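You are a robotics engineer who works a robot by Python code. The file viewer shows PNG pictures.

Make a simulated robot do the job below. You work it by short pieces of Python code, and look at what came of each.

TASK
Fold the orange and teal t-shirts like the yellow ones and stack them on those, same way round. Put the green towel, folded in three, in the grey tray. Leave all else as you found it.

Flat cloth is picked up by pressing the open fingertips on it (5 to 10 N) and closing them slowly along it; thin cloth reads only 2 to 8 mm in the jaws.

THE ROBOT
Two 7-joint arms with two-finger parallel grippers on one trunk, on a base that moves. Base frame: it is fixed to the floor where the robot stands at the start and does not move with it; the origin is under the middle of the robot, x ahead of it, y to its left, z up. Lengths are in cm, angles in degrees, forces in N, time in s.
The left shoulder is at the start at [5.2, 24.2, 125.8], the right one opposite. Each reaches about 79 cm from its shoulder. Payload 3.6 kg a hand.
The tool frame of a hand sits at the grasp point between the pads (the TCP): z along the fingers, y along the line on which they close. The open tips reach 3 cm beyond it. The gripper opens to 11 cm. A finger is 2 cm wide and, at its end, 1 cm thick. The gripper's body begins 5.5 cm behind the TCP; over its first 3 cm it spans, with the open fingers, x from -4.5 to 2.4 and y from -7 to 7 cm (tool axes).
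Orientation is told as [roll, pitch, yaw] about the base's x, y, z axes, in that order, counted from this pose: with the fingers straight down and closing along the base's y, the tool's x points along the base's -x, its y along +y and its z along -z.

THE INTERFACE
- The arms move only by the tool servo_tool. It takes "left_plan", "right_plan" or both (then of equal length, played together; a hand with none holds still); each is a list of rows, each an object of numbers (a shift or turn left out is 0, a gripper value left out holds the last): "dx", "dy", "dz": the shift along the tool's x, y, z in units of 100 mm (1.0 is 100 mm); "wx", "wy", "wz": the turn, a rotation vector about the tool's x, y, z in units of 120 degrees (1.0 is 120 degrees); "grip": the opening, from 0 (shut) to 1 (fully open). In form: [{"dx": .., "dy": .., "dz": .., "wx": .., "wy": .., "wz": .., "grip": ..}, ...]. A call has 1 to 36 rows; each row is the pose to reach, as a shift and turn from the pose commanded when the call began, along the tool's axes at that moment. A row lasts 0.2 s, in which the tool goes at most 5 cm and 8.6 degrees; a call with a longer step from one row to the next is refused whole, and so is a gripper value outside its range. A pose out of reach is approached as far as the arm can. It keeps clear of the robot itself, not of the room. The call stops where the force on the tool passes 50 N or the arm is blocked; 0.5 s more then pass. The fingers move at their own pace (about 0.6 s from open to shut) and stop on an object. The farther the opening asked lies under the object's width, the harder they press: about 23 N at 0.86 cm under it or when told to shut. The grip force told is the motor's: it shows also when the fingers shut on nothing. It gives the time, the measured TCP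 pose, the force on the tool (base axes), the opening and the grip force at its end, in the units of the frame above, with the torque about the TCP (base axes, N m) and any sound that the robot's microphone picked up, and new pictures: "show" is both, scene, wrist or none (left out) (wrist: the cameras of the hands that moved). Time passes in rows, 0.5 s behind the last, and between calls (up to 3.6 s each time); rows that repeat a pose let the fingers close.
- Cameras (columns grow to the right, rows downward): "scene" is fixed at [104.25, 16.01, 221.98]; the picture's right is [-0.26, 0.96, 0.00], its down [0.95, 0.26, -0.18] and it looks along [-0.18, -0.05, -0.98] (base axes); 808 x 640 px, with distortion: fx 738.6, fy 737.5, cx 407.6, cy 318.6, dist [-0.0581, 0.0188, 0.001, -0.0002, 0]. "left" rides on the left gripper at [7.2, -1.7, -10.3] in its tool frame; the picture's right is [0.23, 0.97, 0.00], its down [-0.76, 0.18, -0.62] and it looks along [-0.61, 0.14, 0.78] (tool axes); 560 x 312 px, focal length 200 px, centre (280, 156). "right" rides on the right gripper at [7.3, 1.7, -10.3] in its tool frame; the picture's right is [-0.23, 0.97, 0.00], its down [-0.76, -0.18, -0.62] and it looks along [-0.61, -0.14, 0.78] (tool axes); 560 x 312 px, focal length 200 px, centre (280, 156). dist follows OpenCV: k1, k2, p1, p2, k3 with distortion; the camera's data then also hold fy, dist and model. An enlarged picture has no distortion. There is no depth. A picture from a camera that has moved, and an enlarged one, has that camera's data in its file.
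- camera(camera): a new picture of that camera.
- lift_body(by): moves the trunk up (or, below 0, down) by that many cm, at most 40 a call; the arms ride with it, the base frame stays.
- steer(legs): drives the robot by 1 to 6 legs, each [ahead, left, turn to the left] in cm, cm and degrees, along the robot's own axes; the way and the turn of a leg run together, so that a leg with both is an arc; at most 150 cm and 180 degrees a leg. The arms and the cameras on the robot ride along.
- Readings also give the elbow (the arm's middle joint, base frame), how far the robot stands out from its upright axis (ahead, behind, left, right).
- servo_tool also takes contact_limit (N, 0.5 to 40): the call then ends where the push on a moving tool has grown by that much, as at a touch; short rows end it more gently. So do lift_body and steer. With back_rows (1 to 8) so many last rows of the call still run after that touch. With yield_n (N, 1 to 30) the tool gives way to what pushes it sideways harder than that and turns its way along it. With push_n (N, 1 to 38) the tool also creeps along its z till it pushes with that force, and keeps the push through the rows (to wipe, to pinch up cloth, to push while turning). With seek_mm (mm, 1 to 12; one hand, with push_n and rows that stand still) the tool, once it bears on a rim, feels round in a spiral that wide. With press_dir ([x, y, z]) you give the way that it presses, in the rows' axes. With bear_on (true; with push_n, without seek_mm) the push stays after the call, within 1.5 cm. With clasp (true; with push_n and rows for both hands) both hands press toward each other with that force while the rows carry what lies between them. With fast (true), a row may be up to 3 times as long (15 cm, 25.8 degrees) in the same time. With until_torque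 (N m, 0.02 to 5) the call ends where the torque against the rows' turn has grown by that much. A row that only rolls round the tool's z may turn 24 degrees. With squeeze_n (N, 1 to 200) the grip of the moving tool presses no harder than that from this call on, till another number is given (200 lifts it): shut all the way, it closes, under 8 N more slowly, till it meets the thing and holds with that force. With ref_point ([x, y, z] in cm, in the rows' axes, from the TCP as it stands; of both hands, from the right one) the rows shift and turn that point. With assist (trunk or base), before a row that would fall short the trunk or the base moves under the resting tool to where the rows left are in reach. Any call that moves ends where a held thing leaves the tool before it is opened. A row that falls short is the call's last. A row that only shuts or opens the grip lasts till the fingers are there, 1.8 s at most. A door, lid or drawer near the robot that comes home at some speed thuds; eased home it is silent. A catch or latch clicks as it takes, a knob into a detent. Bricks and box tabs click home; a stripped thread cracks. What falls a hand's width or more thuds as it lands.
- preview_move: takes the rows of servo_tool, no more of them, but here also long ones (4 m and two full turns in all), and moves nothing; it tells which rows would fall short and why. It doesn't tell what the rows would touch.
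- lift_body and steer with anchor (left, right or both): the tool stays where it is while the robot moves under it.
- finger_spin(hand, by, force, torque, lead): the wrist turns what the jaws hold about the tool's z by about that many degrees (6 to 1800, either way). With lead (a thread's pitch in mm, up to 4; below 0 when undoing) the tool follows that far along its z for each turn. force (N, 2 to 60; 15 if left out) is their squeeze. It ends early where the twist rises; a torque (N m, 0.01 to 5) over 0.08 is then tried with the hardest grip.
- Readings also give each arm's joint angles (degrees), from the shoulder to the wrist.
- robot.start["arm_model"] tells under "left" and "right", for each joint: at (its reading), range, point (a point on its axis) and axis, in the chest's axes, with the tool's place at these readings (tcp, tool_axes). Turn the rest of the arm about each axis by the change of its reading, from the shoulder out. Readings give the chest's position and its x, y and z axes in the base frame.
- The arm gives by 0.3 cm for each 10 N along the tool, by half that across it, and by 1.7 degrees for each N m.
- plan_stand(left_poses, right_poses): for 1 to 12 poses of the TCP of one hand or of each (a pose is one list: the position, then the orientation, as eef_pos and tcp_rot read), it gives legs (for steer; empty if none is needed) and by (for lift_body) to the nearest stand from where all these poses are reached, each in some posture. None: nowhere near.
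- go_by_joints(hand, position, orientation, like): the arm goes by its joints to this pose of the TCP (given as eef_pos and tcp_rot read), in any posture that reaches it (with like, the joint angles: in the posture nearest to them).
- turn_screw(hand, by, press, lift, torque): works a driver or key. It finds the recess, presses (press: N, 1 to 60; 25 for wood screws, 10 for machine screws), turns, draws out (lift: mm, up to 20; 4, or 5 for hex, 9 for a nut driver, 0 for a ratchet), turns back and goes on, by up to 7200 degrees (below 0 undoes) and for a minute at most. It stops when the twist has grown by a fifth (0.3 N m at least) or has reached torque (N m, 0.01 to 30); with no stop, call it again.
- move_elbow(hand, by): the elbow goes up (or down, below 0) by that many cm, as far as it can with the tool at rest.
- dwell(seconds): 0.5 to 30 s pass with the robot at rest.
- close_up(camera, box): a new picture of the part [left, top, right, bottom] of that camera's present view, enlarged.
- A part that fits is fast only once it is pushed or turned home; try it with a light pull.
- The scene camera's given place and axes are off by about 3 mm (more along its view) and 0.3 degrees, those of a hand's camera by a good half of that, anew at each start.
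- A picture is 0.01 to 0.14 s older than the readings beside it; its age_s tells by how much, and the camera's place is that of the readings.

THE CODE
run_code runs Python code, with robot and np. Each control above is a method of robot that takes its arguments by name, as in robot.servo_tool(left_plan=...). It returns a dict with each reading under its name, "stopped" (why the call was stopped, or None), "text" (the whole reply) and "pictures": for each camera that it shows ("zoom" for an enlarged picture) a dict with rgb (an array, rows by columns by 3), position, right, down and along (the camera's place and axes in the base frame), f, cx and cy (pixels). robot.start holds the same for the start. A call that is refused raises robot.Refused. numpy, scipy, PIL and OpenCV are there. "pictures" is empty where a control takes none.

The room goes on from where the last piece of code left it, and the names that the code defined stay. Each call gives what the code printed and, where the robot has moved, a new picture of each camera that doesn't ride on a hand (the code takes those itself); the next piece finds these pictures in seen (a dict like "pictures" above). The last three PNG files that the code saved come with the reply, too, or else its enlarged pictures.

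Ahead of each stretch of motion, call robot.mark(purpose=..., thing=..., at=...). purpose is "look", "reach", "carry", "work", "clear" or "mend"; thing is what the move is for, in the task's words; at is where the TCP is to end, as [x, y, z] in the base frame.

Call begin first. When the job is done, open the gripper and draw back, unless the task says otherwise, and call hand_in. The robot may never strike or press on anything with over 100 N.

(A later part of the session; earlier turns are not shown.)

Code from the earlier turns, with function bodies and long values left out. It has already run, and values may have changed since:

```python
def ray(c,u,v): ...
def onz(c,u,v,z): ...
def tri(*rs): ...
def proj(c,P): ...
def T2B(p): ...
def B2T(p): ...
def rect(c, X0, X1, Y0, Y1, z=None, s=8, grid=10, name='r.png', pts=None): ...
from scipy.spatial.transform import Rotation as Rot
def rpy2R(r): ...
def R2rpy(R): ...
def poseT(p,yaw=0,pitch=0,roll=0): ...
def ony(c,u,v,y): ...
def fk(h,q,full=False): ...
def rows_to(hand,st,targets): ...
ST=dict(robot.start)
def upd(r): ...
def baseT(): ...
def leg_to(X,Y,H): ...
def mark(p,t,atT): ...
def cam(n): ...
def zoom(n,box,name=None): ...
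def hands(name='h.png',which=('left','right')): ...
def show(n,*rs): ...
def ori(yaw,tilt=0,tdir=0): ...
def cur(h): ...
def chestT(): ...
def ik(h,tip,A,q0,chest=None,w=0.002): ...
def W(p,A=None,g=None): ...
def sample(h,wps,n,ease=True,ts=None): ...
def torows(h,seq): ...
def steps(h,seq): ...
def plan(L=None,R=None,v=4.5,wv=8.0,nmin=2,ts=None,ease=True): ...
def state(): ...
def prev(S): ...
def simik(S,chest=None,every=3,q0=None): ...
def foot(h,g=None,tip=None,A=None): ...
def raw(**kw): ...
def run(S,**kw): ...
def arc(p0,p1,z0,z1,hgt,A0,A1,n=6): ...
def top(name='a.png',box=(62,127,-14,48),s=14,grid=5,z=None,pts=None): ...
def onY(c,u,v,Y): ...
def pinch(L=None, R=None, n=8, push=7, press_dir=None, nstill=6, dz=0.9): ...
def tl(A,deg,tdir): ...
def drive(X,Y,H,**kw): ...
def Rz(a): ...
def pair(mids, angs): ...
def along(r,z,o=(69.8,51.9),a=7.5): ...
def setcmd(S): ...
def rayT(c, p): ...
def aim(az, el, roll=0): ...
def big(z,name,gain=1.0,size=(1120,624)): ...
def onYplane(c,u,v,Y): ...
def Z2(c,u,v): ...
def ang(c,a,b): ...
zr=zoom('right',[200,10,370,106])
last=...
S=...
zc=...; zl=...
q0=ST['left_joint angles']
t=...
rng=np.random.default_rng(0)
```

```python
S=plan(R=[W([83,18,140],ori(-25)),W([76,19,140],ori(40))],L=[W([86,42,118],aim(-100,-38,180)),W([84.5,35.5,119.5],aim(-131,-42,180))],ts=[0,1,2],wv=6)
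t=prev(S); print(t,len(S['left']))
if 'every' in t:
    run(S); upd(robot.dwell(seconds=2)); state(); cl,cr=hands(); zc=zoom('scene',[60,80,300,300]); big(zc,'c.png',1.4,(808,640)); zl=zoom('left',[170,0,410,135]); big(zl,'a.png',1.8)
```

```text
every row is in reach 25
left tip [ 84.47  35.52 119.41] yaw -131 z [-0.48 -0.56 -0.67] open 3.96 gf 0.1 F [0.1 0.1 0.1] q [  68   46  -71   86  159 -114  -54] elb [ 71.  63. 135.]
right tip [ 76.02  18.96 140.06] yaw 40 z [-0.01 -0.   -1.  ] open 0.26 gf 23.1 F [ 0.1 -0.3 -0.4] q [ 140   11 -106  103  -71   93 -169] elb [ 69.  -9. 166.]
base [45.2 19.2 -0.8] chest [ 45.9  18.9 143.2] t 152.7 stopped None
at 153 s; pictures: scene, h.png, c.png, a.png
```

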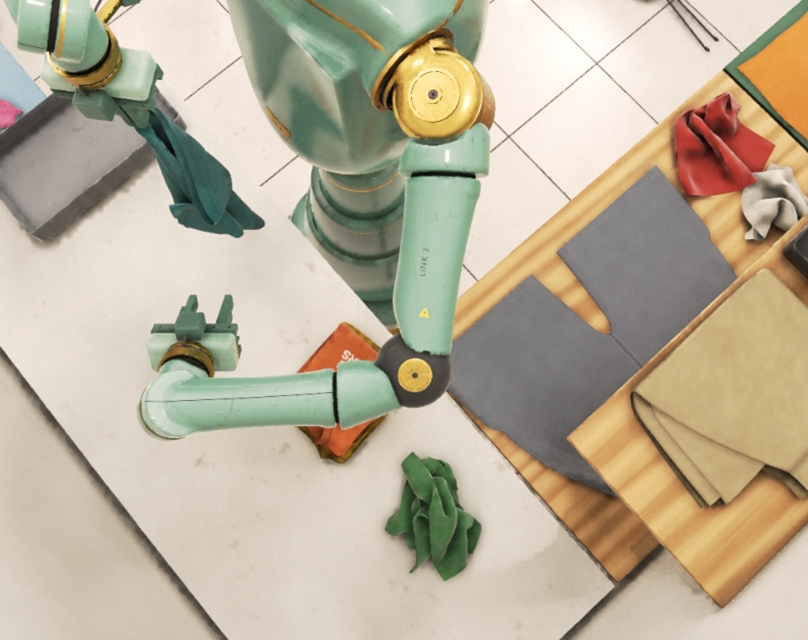

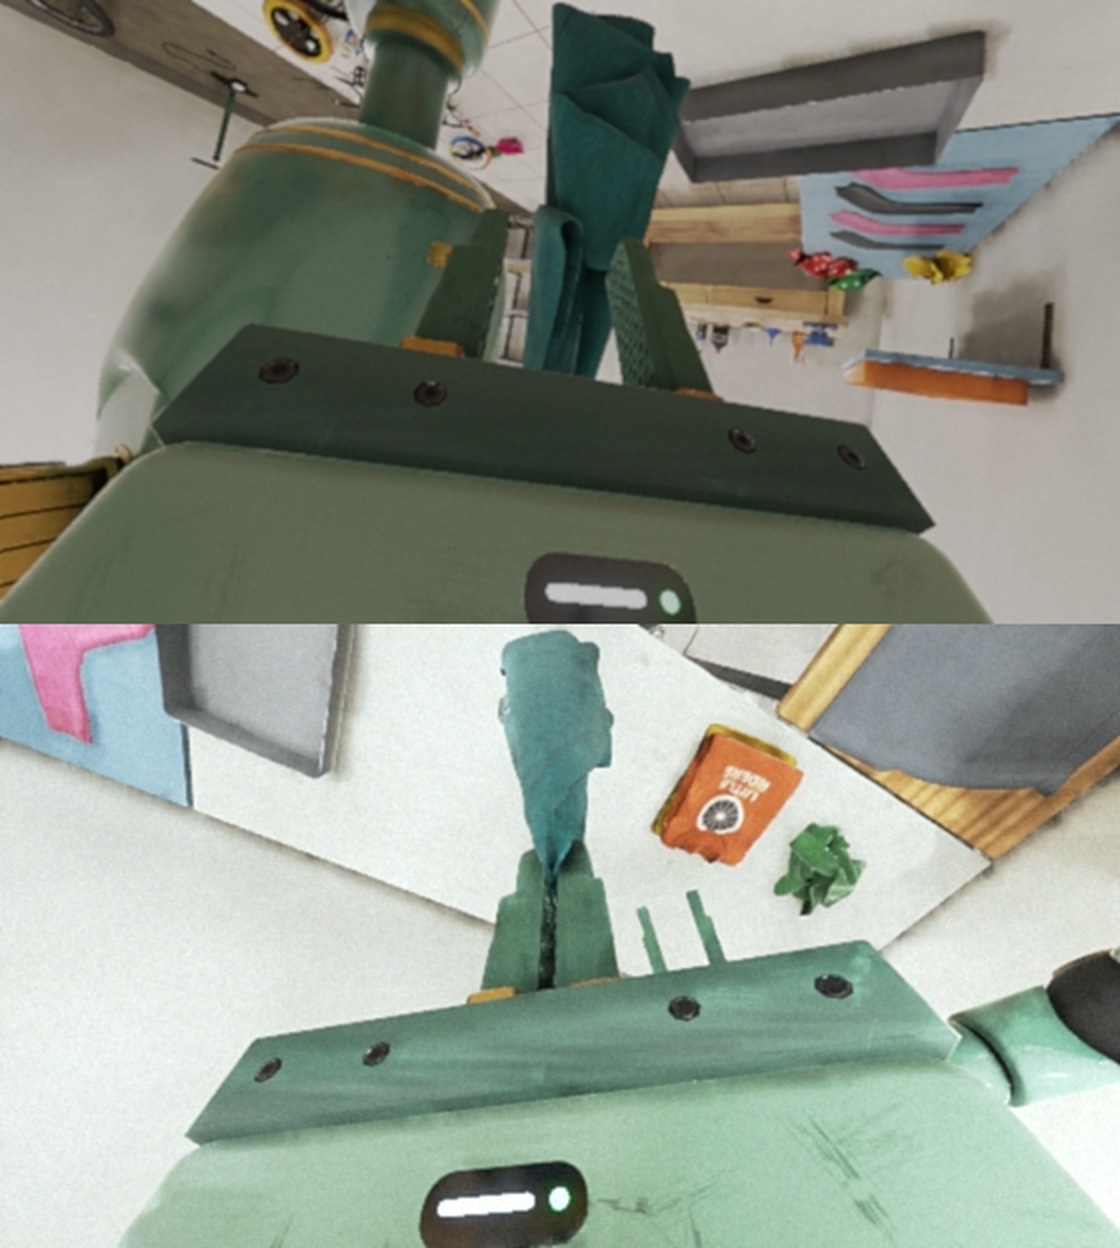

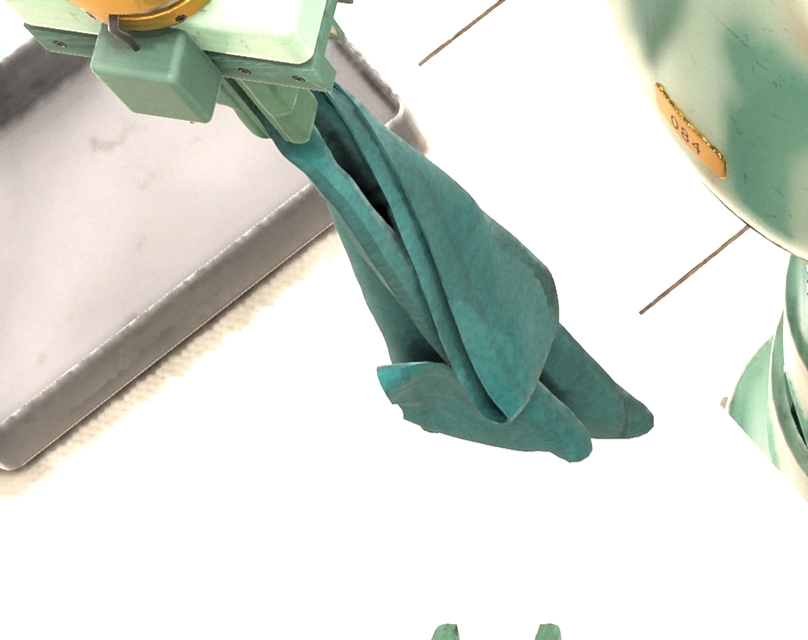

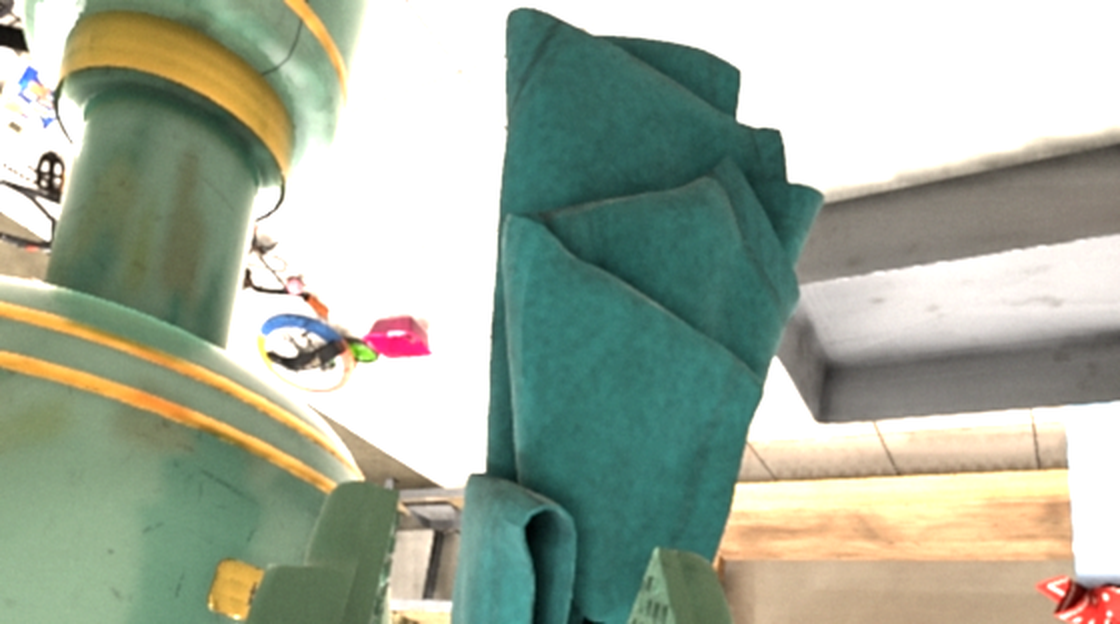

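```python
show('A',ray(zc,504,422),Z2(zl,546,510))
show('seam back',ray(zc,556,330),Z2(zl,472,476))
for i in range(3):
    c=cam('right'); g=c['rgb'].astype(int); m=(g[...,1]-g[...,0]>35)&(g[...,2]-g[...,0]>30); m[110:]=0; m[:,:230]=0; m[:,330:]=0
    ys,xs=np.nonzero(m); print(round(xs.mean(),1),round(ys.mean(),1),xs.max(),ys.min())
zc=zoom('scene',[170,150,260,240]); big(zc,'c.png',1.6,(808,640)); zl=zoom('left',[220,85,350,190]); big(zl,'a.png',1.8); zr=zoom('right',[210,0,370,100]); big(zr,'b.png',1.2)
```

```text
A [ 77.59  24.66 114.26] [0.17 0.17]
seam back [ 72.05  21.36 111.66] [0.09 0.09]
274.0 56.2 302 5
274.1 55.5 302 5
274.3 54.9 302 5
at 153 s; pictures: c.png, a.png, b.png
```

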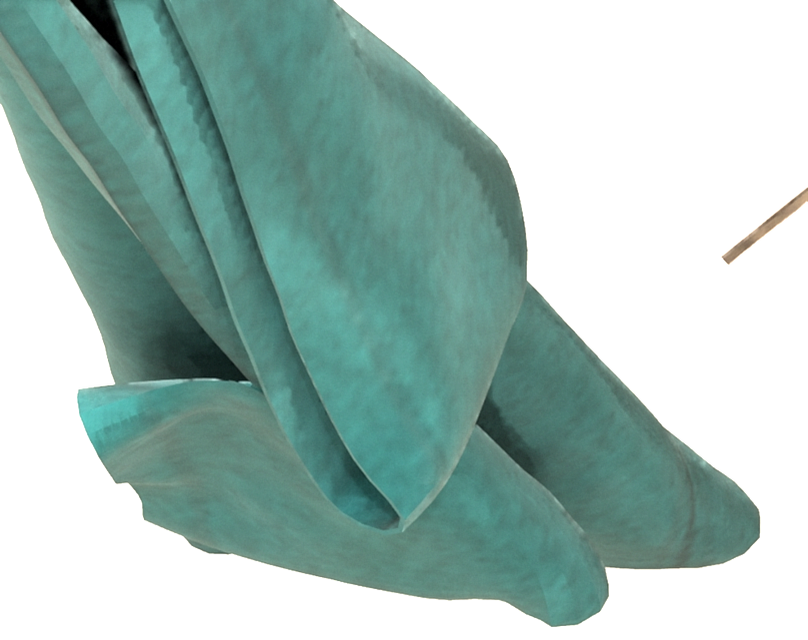

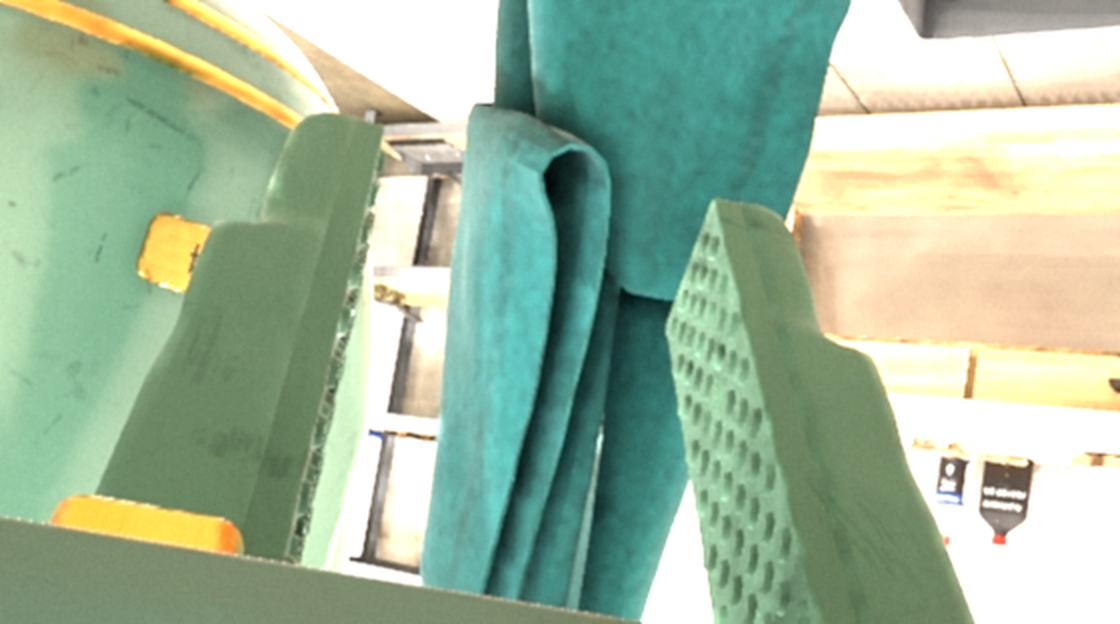

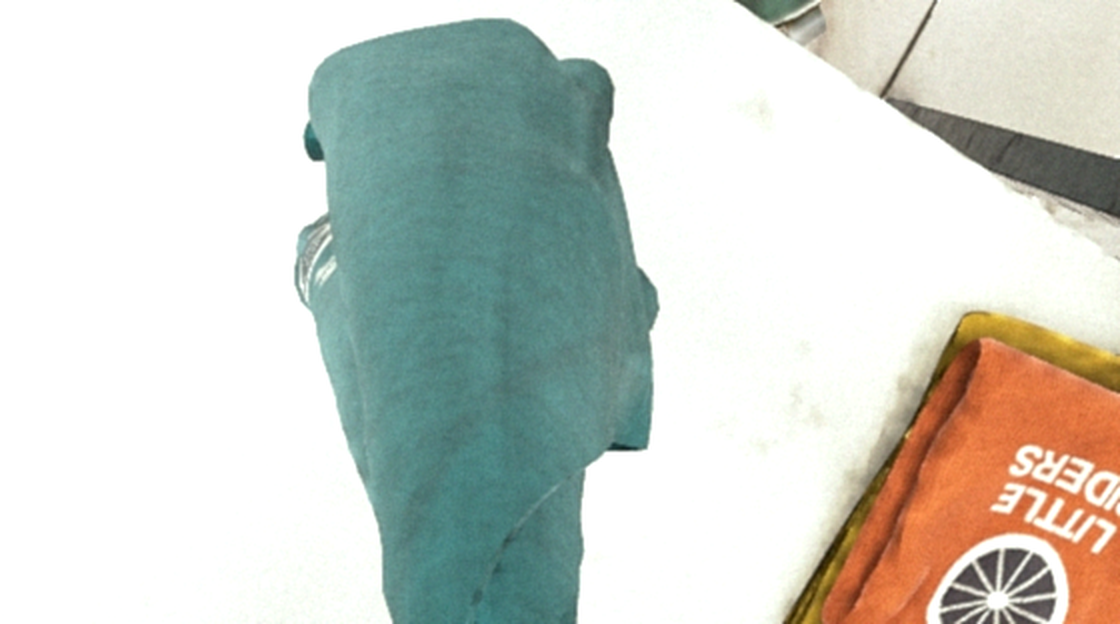

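```python
Aa=aim(-143,-40,180); tgt=np.array([75.7,23.5,114.3])
mark('reach','teal t-shirt',tgt-3*Aa[:,2])
S=plan(L=[W(tgt-8*Aa[:,2],Aa,3.4),W(tgt-3.5*Aa[:,2],Aa,3.4)],v=1.6)
t=prev(S); print(t)
if 'every' in t:
    run(S); state(); zl2=zoom('left',[200,60,360,190]); big(zl2,'a.png',1.8); zc=zoom('scene',[170,160,270,270]); big(zc,'c.png',1.6,(808,640))
```

```text
every row is in reach
left tip [ 77.81  25.06 116.67] yaw -143 z [-0.61 -0.46 -0.64] open 3.36 gf 0.1 F [-0.2  0.3  0. ] q [  63   34  -73   93  151 -107  -52] elb [ 73.  58. 131.]
right tip [ 76.02  18.95 140.07] yaw 40 z [-0.01 -0.   -1.  ] open 0.26 gf 22.8 F [-0.  -0.4 -0.5] q [ 140   11 -106  103  -71   93 -169] elb [ 69.  -9. 166.]
base [45.2 19.2 -0.8] chest [ 45.9  18.9 143.2] t 155.9 stopped None
at 156 s; pictures: scene, a.png, c.png
```

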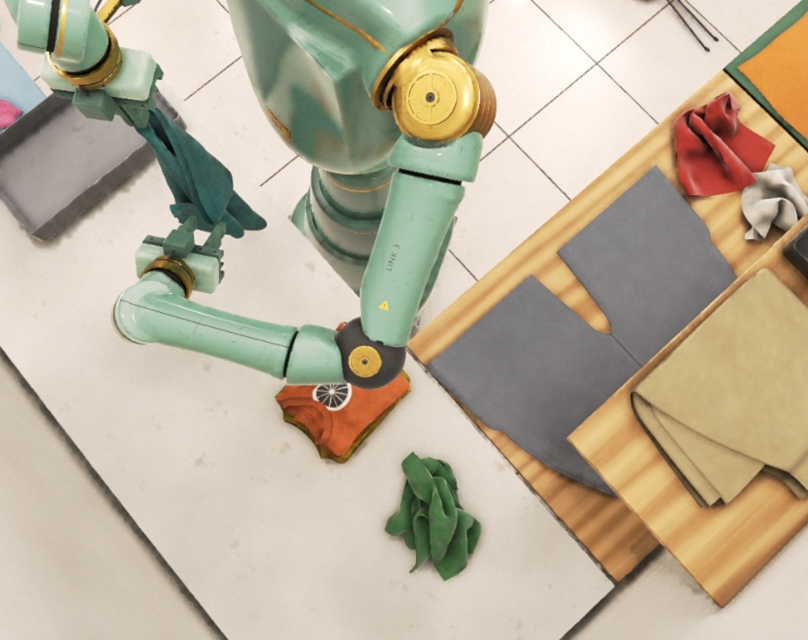

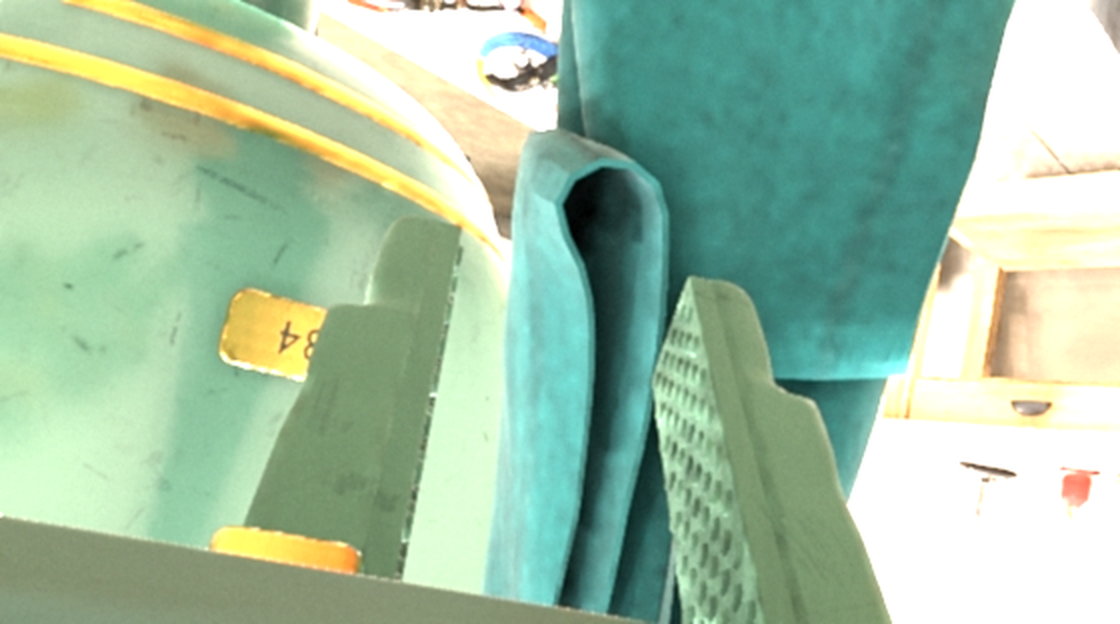

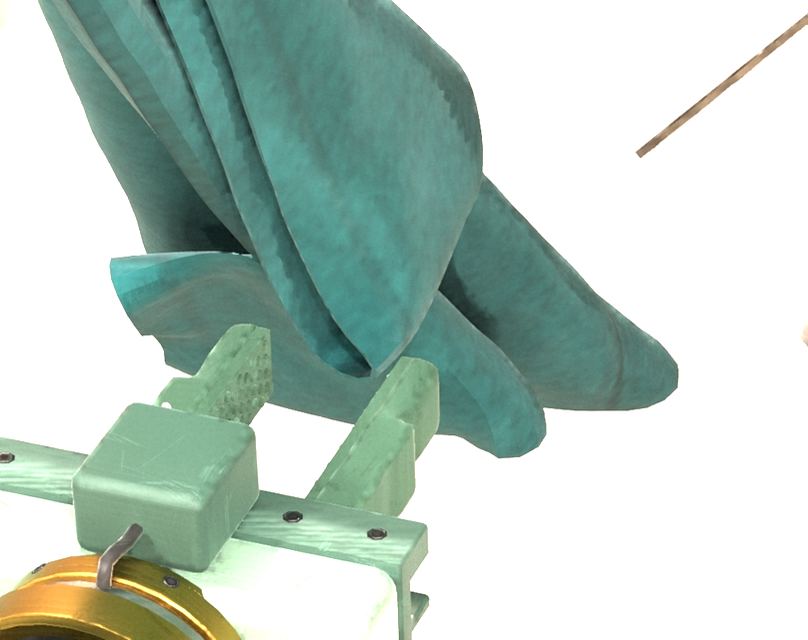

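```python
p,e=tri(Z2(zl,574,147),Z2(zl2,605,162)); print(B2T(p).round(2),e)
p2,e=tri(ray(zc,372,376),Z2(zl2,585,168)); print(B2T(p2).round(2),e)
tip,A=cur('left'); print('in tool axes',(A.T@(B2T(p)-tip)).round(2),(A.T@(B2T(p2)-tip)).round(2))
```

```text
[ 77.82  24.65 114.24] [np.float64(0.0008999622183162596), np.float64(0.0008999622183324001)]
[ 77.45  24.89 114.31] [np.float64(0.14446722518498092), np.float64(0.14446722518498795)]
in tool axes [1.71 0.33 1.74] [ 1.55 -0.09  1.81]
at 156 s; pictures: none, as the robot has not moved
```

```python
S=plan(L=[W(tip+A@np.array([0.4,0.25,1.5]),A,3.4),W(tip+A@np.array([0.6,0.25,4.2]),A,3.4)],v=1.3)
run(S); z_=zoom('left',[200,70,360,190]); big(z_,'a.png',1.5)
raw(left_plan=[dict(grip=0.)]*2); state(); z_=zoom('left',[200,70,360,190]); big(z_,'b.png',1.5)
```

```text
left tip [ 75.68  23.18 113.5 ] yaw -143 z [-0.61 -0.46 -0.64] open 0.24 gf 23.1 F [-0.2 -0.   0.3] q [  58   32  -73   95  145 -103  -53] elb [ 72.  57. 129.]
right tip [ 76.01  18.96 140.07] yaw 40 z [-0.01 -0.   -1.  ] open 0.26 gf 22.9 F [ 0.1 -0.4 -0.5] q [ 140   11 -106  103  -71   93 -169] elb [ 69.  -9. 166.]
base [45.2 19.2 -0.8] chest [ 45.9  18.9 143.2] t 158.5 stopped None
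at 159 s; pictures: scene, a.png, b.png
```

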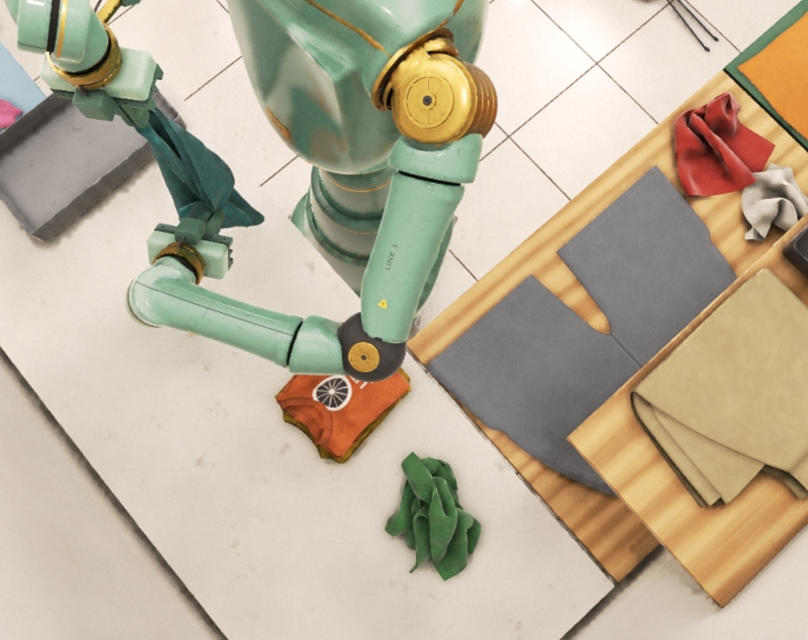

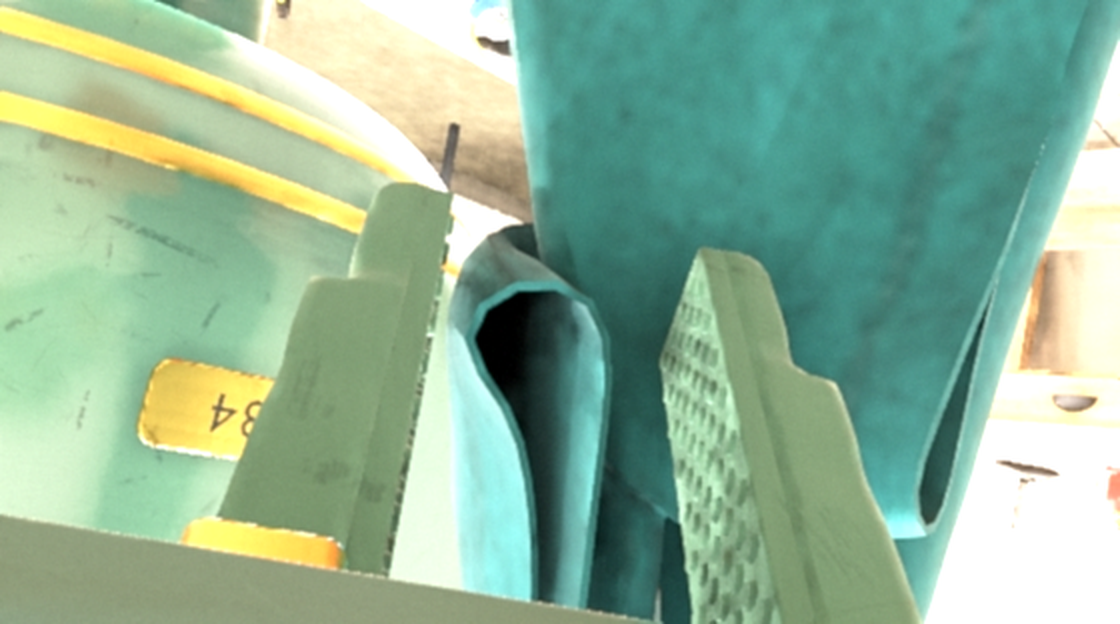

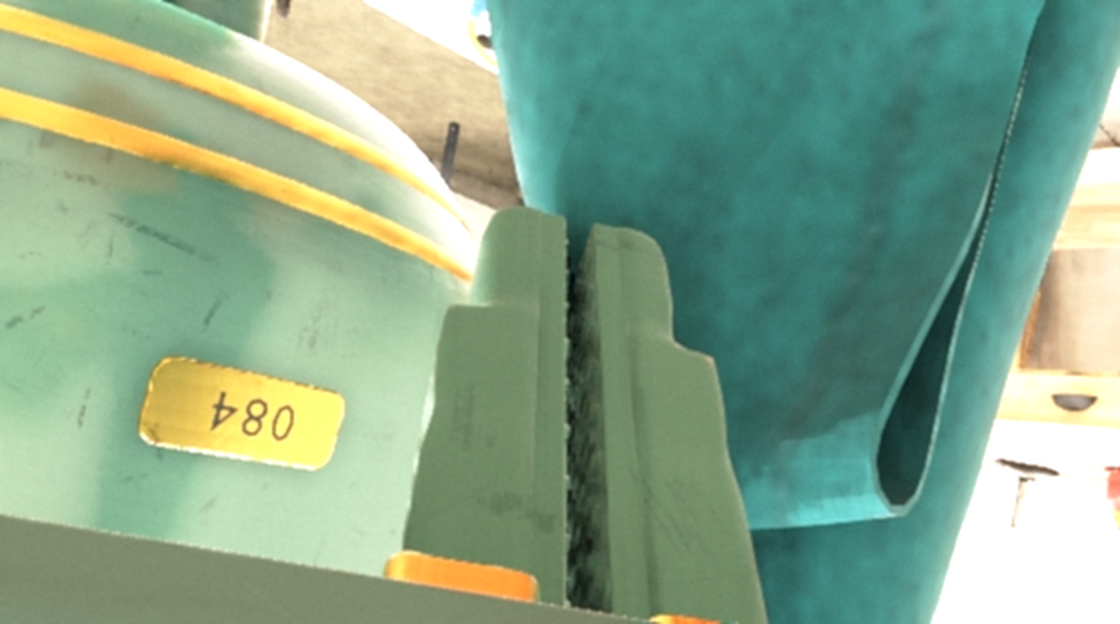

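```python
mark('work','teal t-shirt',[100,26,135])
S=plan(R=[W([82,19,138],ori(25,6,0)),W([92,22,135],ori(10,15,0)),W([101,26,132],ori(0,20,0))],
       L=[W([75,27,118],aim(-110,-60,180)),W([73.5,28,125],aim(-55,-80,180)),W([73,26,132],ori(0))],ts=[0,1,2,3],wv=6.5)
t=prev(S); print(t,len(S['left']))
simik(S,every=6)
```

```text
every row is in reach 30
l 0 [ 76.  23. 114.] [  58   32  -73   96  144 -102  -53] err 0.0 0.0 elb [ 72.  57. 129.]
l 6 [ 75.  26. 116.] [ 60  45 -71 117 127 -90 -30] err 0.0 0.0 elb [ 69.  63. 131.]
l 12 [ 75.  27. 120.] [ 69  49 -74 134 113 -91  15] err 0.0 0.0 elb [ 70.  64. 136.]
l 18 [ 74.  28. 125.] [ 95  40 -87 140 120 -99  73] err 0.0 0.0 elb [ 74.  61. 145.]
l 24 [ 73.  27. 129.] [113  32 -94 134 135 -97 108] err 0.0 0.0 elb [ 74.  57. 154.]
l 29 [ 73.  26. 132.] [122  28 -98 127 145 -95 125] err 0.0 0.0 elb [ 73.  55. 158.]
r 0 [ 76.  19. 140.] [ 139   11 -106  103  -71   93 -168] err 0.0 0.0 elb [ 69.  -9. 166.]
r 6 [ 79.  19. 139.] [ 139   10 -109  101  -74   90 -160] err 0.0 0.0 elb [ 69.  -8. 166.]
r 12 [ 84.  19. 137.] [ 136    7 -113   96  -78   85 -152] err 0.0 0.0 elb [ 70.  -7. 165.]
r 18 [ 91.  22. 135.] [ 131    0 -117   83  -82   81 -144] err 0.0 0.0 elb [ 72.  -3. 162.]
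r 24 [ 97.  24. 133.] [ 124   -8 -121   66  -84   80 -143] err 0.0 0.0 elb [ 74.   1. 159.]
r 29 [101.  26. 132.] [ 119  -14 -123   52  -84   81 -145] err 0.0 0.0 elb [ 75.   4. 156.]
at 159 s; pictures: scene
```

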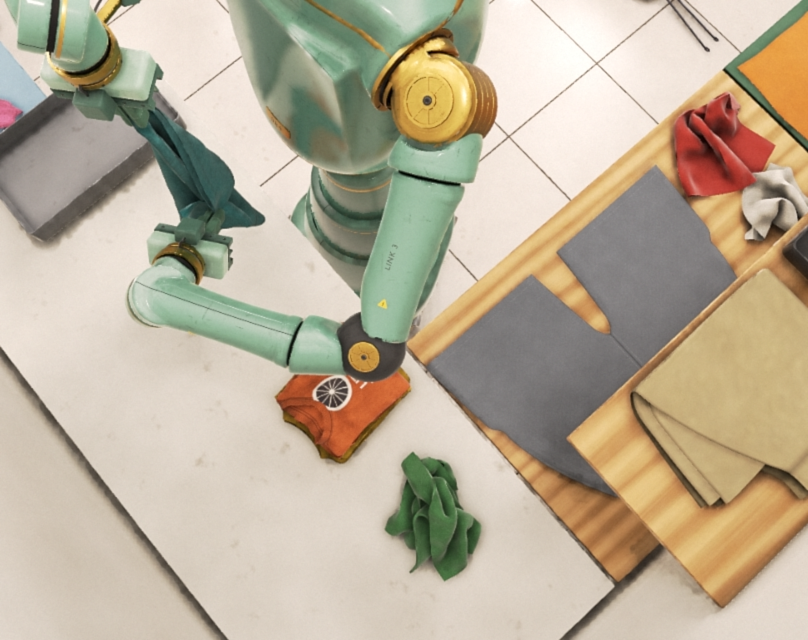

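```python
def armpts(h,q,chest=None):
    cp,C=chest or chestT(); P,A,pts,ax=fk(h,q,True); P=cp+C@P;A=C@A;pts=cp+pts@C.T
    out=[];rad=[]
    for a,b,r in((pts[1],pts[3],5),(pts[3],pts[5],4.5),(pts[5],P-9*A[:,2],5)):
        for t in np.linspace(0,1,7): out.append(a+(b-a)*t);rad.append(r)
    for y in(-5,0,5): out.append(P-7*A[:,2]+y*A[:,1]-1*A[:,0]);rad.append(3.5)
    out.append(P+7.3*A[:,0]-10.3*A[:,2]+(1.7 if h=='right' else -1.7)*A[:,1]);rad.append(2.8)
    out.append(P+2*A[:,2]);rad.append(1.5);out.append(P-2*A[:,2]);rad.append(2)
    return np.array(out),np.array(rad)
def gap(S,chest=None,every=3,q0=None,verbose=False):
    q=dict(q0) if q0 else {h:ST[h+'_joint angles'] for h in('left','right')};res=[]
    n=len(next(iter(S.values())))
    for i in list(range(0,n,every))+[n-1]:
        for h in S: q[h]=ik(h,S[h][i][0],S[h][i][1],q[h],chest)[0]
        a,ra=armpts('left',q['left'],chest);b,rb=armpts('right',q['right'],chest)
        res.append(round(float((np.linalg.norm(a[:,None]-b[None],axis=2)-ra[:,None]-rb[None]).min()),1))
    return res
g=gap(S); print(g)
if min(g)>2:
    run(S); upd(robot.dwell(seconds=1)); state(); hands(); zc=zoom('scene',[0,100,330,420]); big(zc,'c.png',1.3,(808,640))
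```

```text
[16.2, 14.3, 12.3, 9.1, 6.9, 7.0, 5.4, 5.4, 6.4, 6.8, 6.0]
left tip [ 73.05  26.01 131.92] yaw -0 z [ 0. -0. -1.] open 0.24 gf 23.2 F [ 0.2 -0.1 -0.5] q [122  28 -98 127 145 -95 124] elb [ 73.  55. 158.]
right tip [101.02  26.03 132.02] yaw -0 z [ 0.35 -0.   -0.94] open 0.26 gf 23.0 F [-0.3 -0.2 -0.2] q [ 118  -13 -120   53  -88   82 -144] elb [ 75.   4. 156.]
base [45.2 19.2 -0.8] chest [ 45.9  18.9 143.1] t 167.3 stopped None
at 167 s; pictures: scene, h.png, c.png
```

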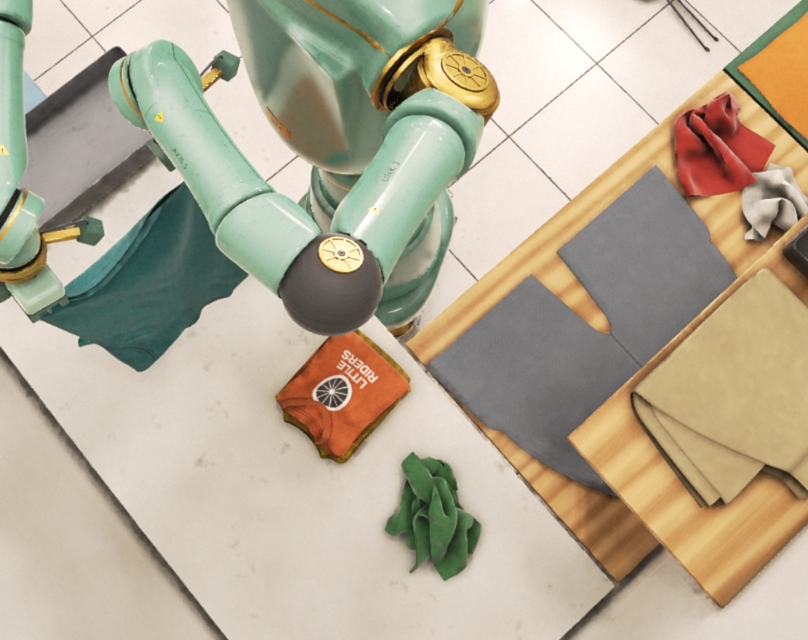

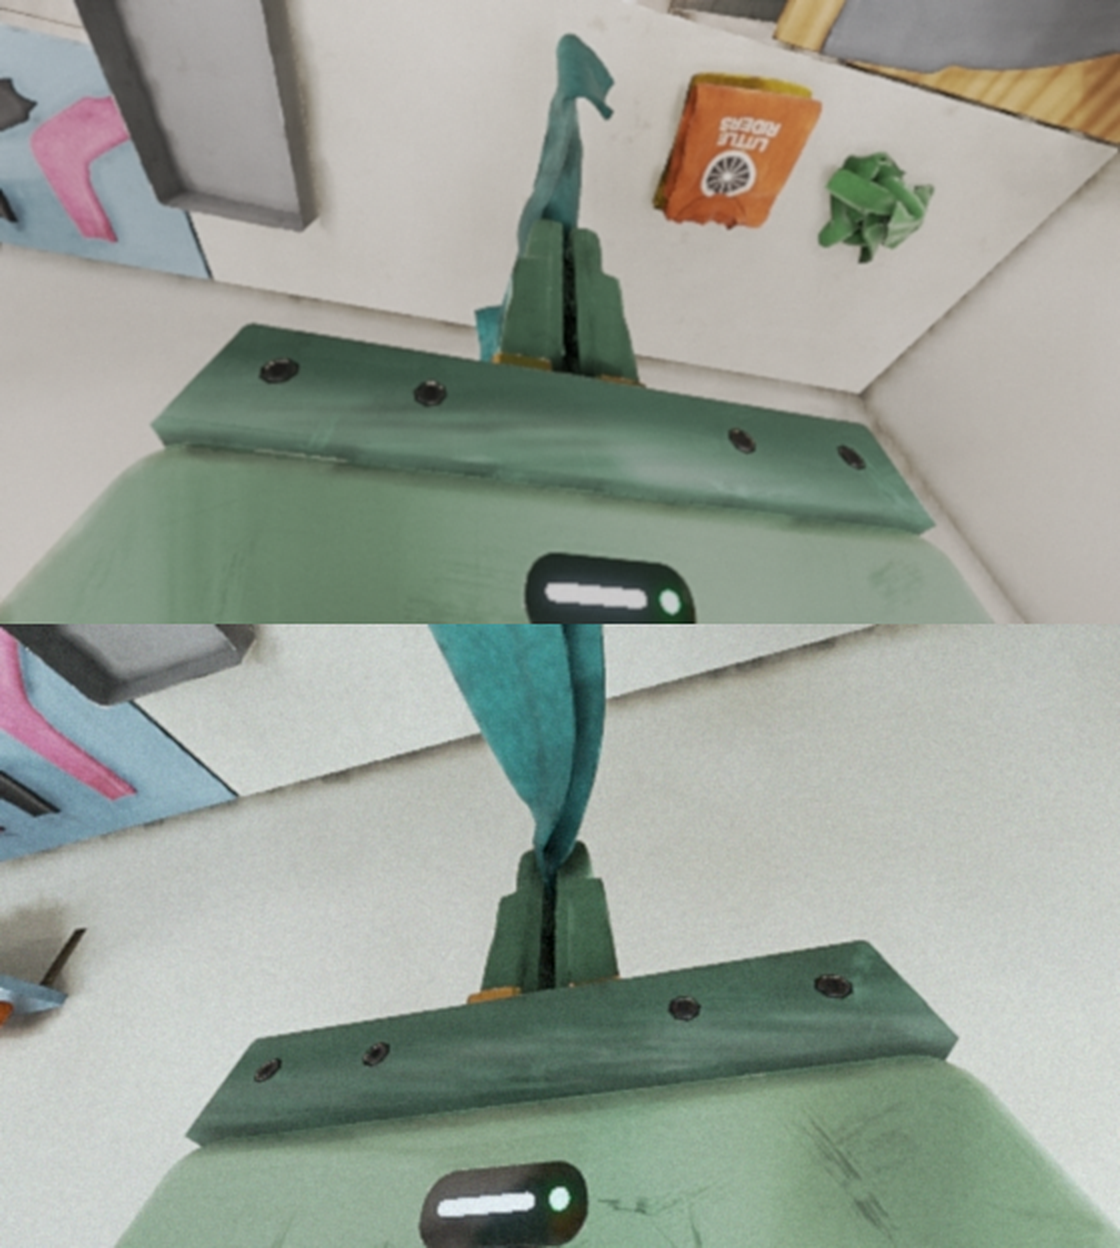

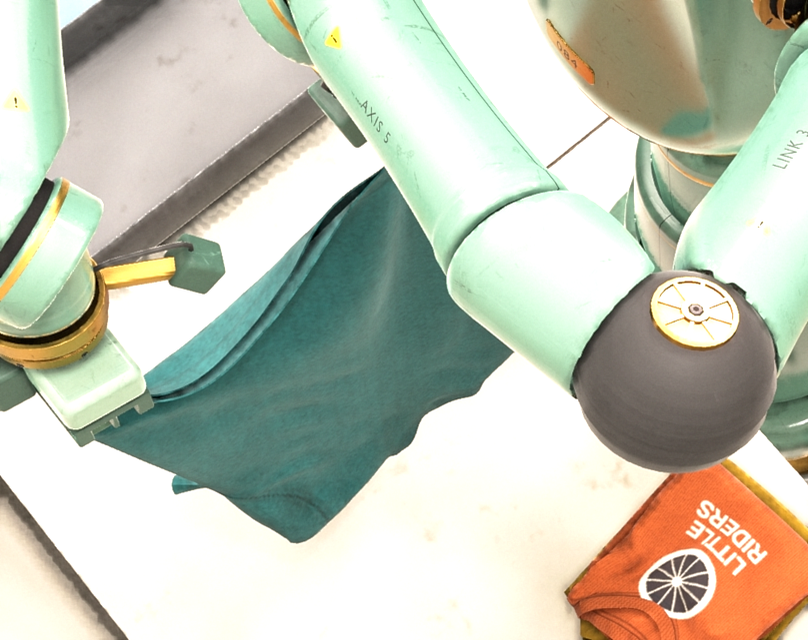

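```python
zl=zoom('left',[200,0,360,190]); big(zl,'a.png',1.5)
for n,uv in dict(farcorner=(300,542),neckF=(392,456),neckN=(477,393),sleevetip=(176,492),sleevetip2=(175,476),pit=(215,490)).items(): print(n,[onY(zc,*uv,Y).round(1) for Y in (26,22,18)])
zs=zoom('scene',[50,280,200,400]); big(zs,'b.png',1.6,(808,640))
```

```text
farcorner [array([105.2,  26. ,  85.2]), array([107.6,  22. ,  73. ]), array([110.1,  18. ,  60.8])]
neckF [array([93.3, 26. , 87.5]), array([94.6, 22. , 75.5]), array([96. , 18. , 63.5])]
neckN [array([83.5, 26. , 85.9]), array([84. , 22. , 73.7]), array([84.5, 18. , 61.6])]
sleevetip [array([104.4,  26. , 113.4]), array([106.7,  22. , 103.7]), array([109.1,  18. ,  94. ])]
sleevetip2 [array([103.1,  26. , 115.9]), array([105.4,  22. , 106.4]), array([107.6,  18. ,  96.9])]
pit [array([103.1,  26. , 108.8]), array([105.3,  22. ,  98.7]), array([107.5,  18. ,  88.6])]
at 167 s; pictures: a.png, b.png
```

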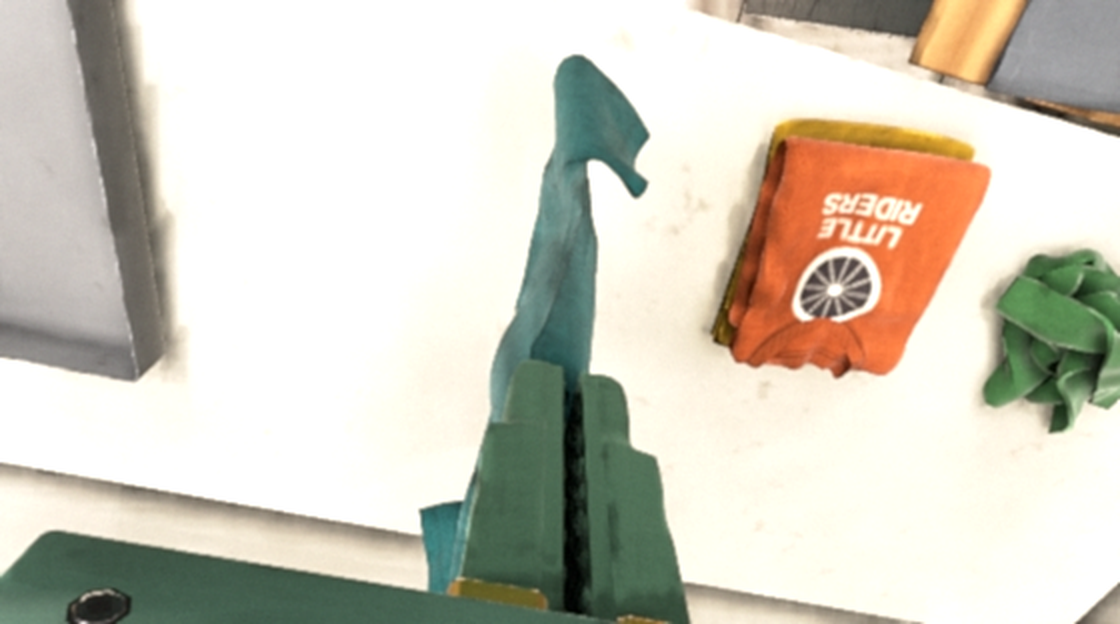

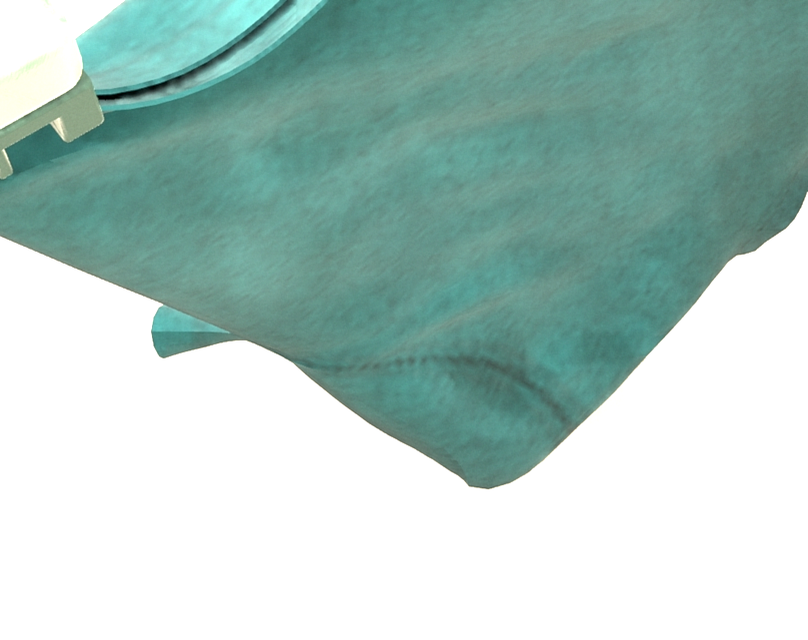

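```python
print(chestT(),ST['trunk travel left (down, up)'])
def chest_at(X,Y,H,lift):
    pit=np.interp(lift,[-22,-8,0,17],[17.95,8.9,5.2,1.0]); x=np.interp(lift,[-22,-8,0,17],[11.3,5.8,3.2,0.7])
    Q=Rz(H); return np.array([X,Y,0])+Q@np.array([x,0,126+lift]),Q@Rot.from_euler('y',pit,degrees=True).as_matrix()
def layposes(t):
    # t 0..1
    Y=np.interp(t,[0,.1,.25,.5,1],[41.5,36.5,29,17.5,-4]); z=np.interp(t,[0,.1,.25,.5,1],[123,119.5,113.5,103,81.8])
    tr=np.interp(t,[0,.5,1],[22,14,6]); ty=np.interp(t,[0,1],[5,15])
    return ([75.5,Y,z],tl(ori(0),ty,90)),([106,Y,z],tl(ori(0,tr,0),ty,90))
q={h:ST[h+'_joint angles'] for h in('left','right')}
for ch,ts in((chest_at(47,25,14,8),[0,.1,.25,.4,.5]),(chest_at(46,15,7,0),[.5]),(chest_at(44,6,0,-8),[.5,.65,.8,1])):
    for t in ts:
        (pl,Al),(pr,Ar)=layposes(t)
        q['left'],e1,a1,el=ik('left',pl,Al,q['left'],ch); q['right'],e2,a2,er=ik('right',pr,Ar,q['right'],ch)
        a,ra=armpts('left',q['left'],ch);b,rb=armpts('right',q['right'],ch)
        print(t,q['left'].round(0),round(e1+a1,1),el.round(0),'|',q['right'].round(0),round(e2+a2,1),er.round(0),'gap %.1f'%(np.linalg.norm(a[:,None]-b[None],axis=2)-ra[:,None]-rb[None]).min())
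```

```text
(array([ 45.91170341,  18.89387176, 143.13      ]), array([[ 0.99982327,  0.01266169,  0.01636331],
       [-0.01271674,  0.99990676, -0.00011058],
       [-0.0164    , -0.0001    ,  0.9999    ]])) [-54.6, 21.8]
0 [ 122.   28.  -97.  123.  147. -105.  111.] 0.0 [ 67.  67. 148.] | [ 119.   -7. -122.   53.  -89.   79. -134.] 0.0 [ 83.  15. 146.] gap 9.5
0.1 [ 119.   17.  -99.  121.  141. -100.  117.] 0.0 [ 71.  62. 147.] | [ 119.    4. -123.   69.  -92.   72. -126.] 0.0 [ 85.  10. 146.] gap 10.5
0.25 [ 112.    0. -102.  112.  133.  -96.  123.] 0.0 [ 75.  54. 143.] | [ 117.   17. -126.   83.  -96.   63. -120.] 0.0 [ 86.   3. 145.] gap 11.5
0.4 [ 104.  -15. -107.   99.  127.  -93.  124.] 0.0 [ 76.  46. 139.] | [ 112.   28. -130.   90.  -99.   55. -120.] 0.0 [ 87.  -3. 141.] gap 11.2
0.5 [  91.  -23. -105.   86.  122. -103.  128.] 0.0 [ 75.  42. 132.] | [ 108.   34. -132.   90. -100.   49. -123.] 0.0 [ 86.  -6. 139.] gap 10.0
0.5 [ 106.    2. -101.  114.  131. -104.  135.] 0.0 [ 79.  42. 131.] | [ 112.   11. -122.   73.  -91.   63. -132.] 0.0 [ 85.  -8. 133.] gap 11.2
0.5 [ 123.   28.  -97.  132.  145. -108.  136.] 0.0 [ 78.  42. 129.] | [ 115.  -17. -115.   36.  -85.   82. -152.] 0.0 [ 80.  -6. 125.] gap 8.0
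0.65 [ 114.   12. -101.  124.  134. -104.  141.] 0.0 [ 82.  34. 125.] | [ 112.   -3. -116.   56.  -86.   71. -145.] 0.0 [ 82. -14. 123.] gap 9.9
0.8 [ 105.   -2. -106.  110.  127. -103.  142.] 0.0 [ 83.  26. 120.] | [ 106.    8. -117.   63.  -87.   64. -146.] 0.0 [ 83. -20. 120.] gap 10.3
1 [  91.  -20. -112.   84.  121. -102.  136.] 0.0 [ 80.  17. 113.] | [  96.   17. -117.   61.  -85.   59. -158.] 0.0 [ 82. -25. 115.] gap 8.5
at 167 s; pictures: none, as the robot has not moved
```

```python
mark('carry','teal t-shirt',[105,41.5,128])
drive(47,25,14); state()
S=plan(L=[W([75.6,41.5,132],tl(ori(0),4,90))],R=[W([105.8,41.5,132],tl(ori(0,22,0),4,90))],v=1.5,wv=4)
t=prev(S); print(t)
if 'every' in t: run(S); state(); hands(); zc=zoom('scene',[0,230,380,520]); big(zc,'c.png',1.3,(808,640))
```

```text
drive -> [46.7 24.5 14. ] None []
left tip [ 72.    38.53 131.96] yaw 15 z [ 0.  0. -1.] open 0.24 gf 22.8 F [ 0.2 -0.3 -0.6] q [122  28 -98 127 145 -95 124] elb [ 65.  66. 158.]
right tip [ 99.06  45.72 132.06] yaw 15 z [ 0.33  0.09 -0.94] open 0.26 gf 23.3 F [-0.5 -0.2 -0.3] q [ 118  -13 -120   52  -87   82 -145] elb [ 79.  18. 155.]
base [46.7 24.5 14. ] chest [ 47.6  24.7 143.1] t 168.7 stopped None
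every row is in reach
left tip [ 75.59  41.66 132.  ] yaw 0 z [ 0.    0.07 -1.  ] open 0.24 gf 23.7 F [ 0.6 -0.2 -0.6] q [ 120   28  -98  121  146 -105  108] elb [ 65.  67. 156.]
right tip [105.75  41.66 132.01] yaw 0 z [ 0.38  0.06 -0.92] open 0.26 gf 23.0 F [-0.5  0.  -0.3] q [ 115  -10 -124   45  -88   82 -139] elb [ 81.  17. 154.]
base [46.7 24.5 14. ] chest [ 47.6  24.9 143.1] t 170.8 stopped None
at 172 s; pictures: scene, h.png, c.png
```

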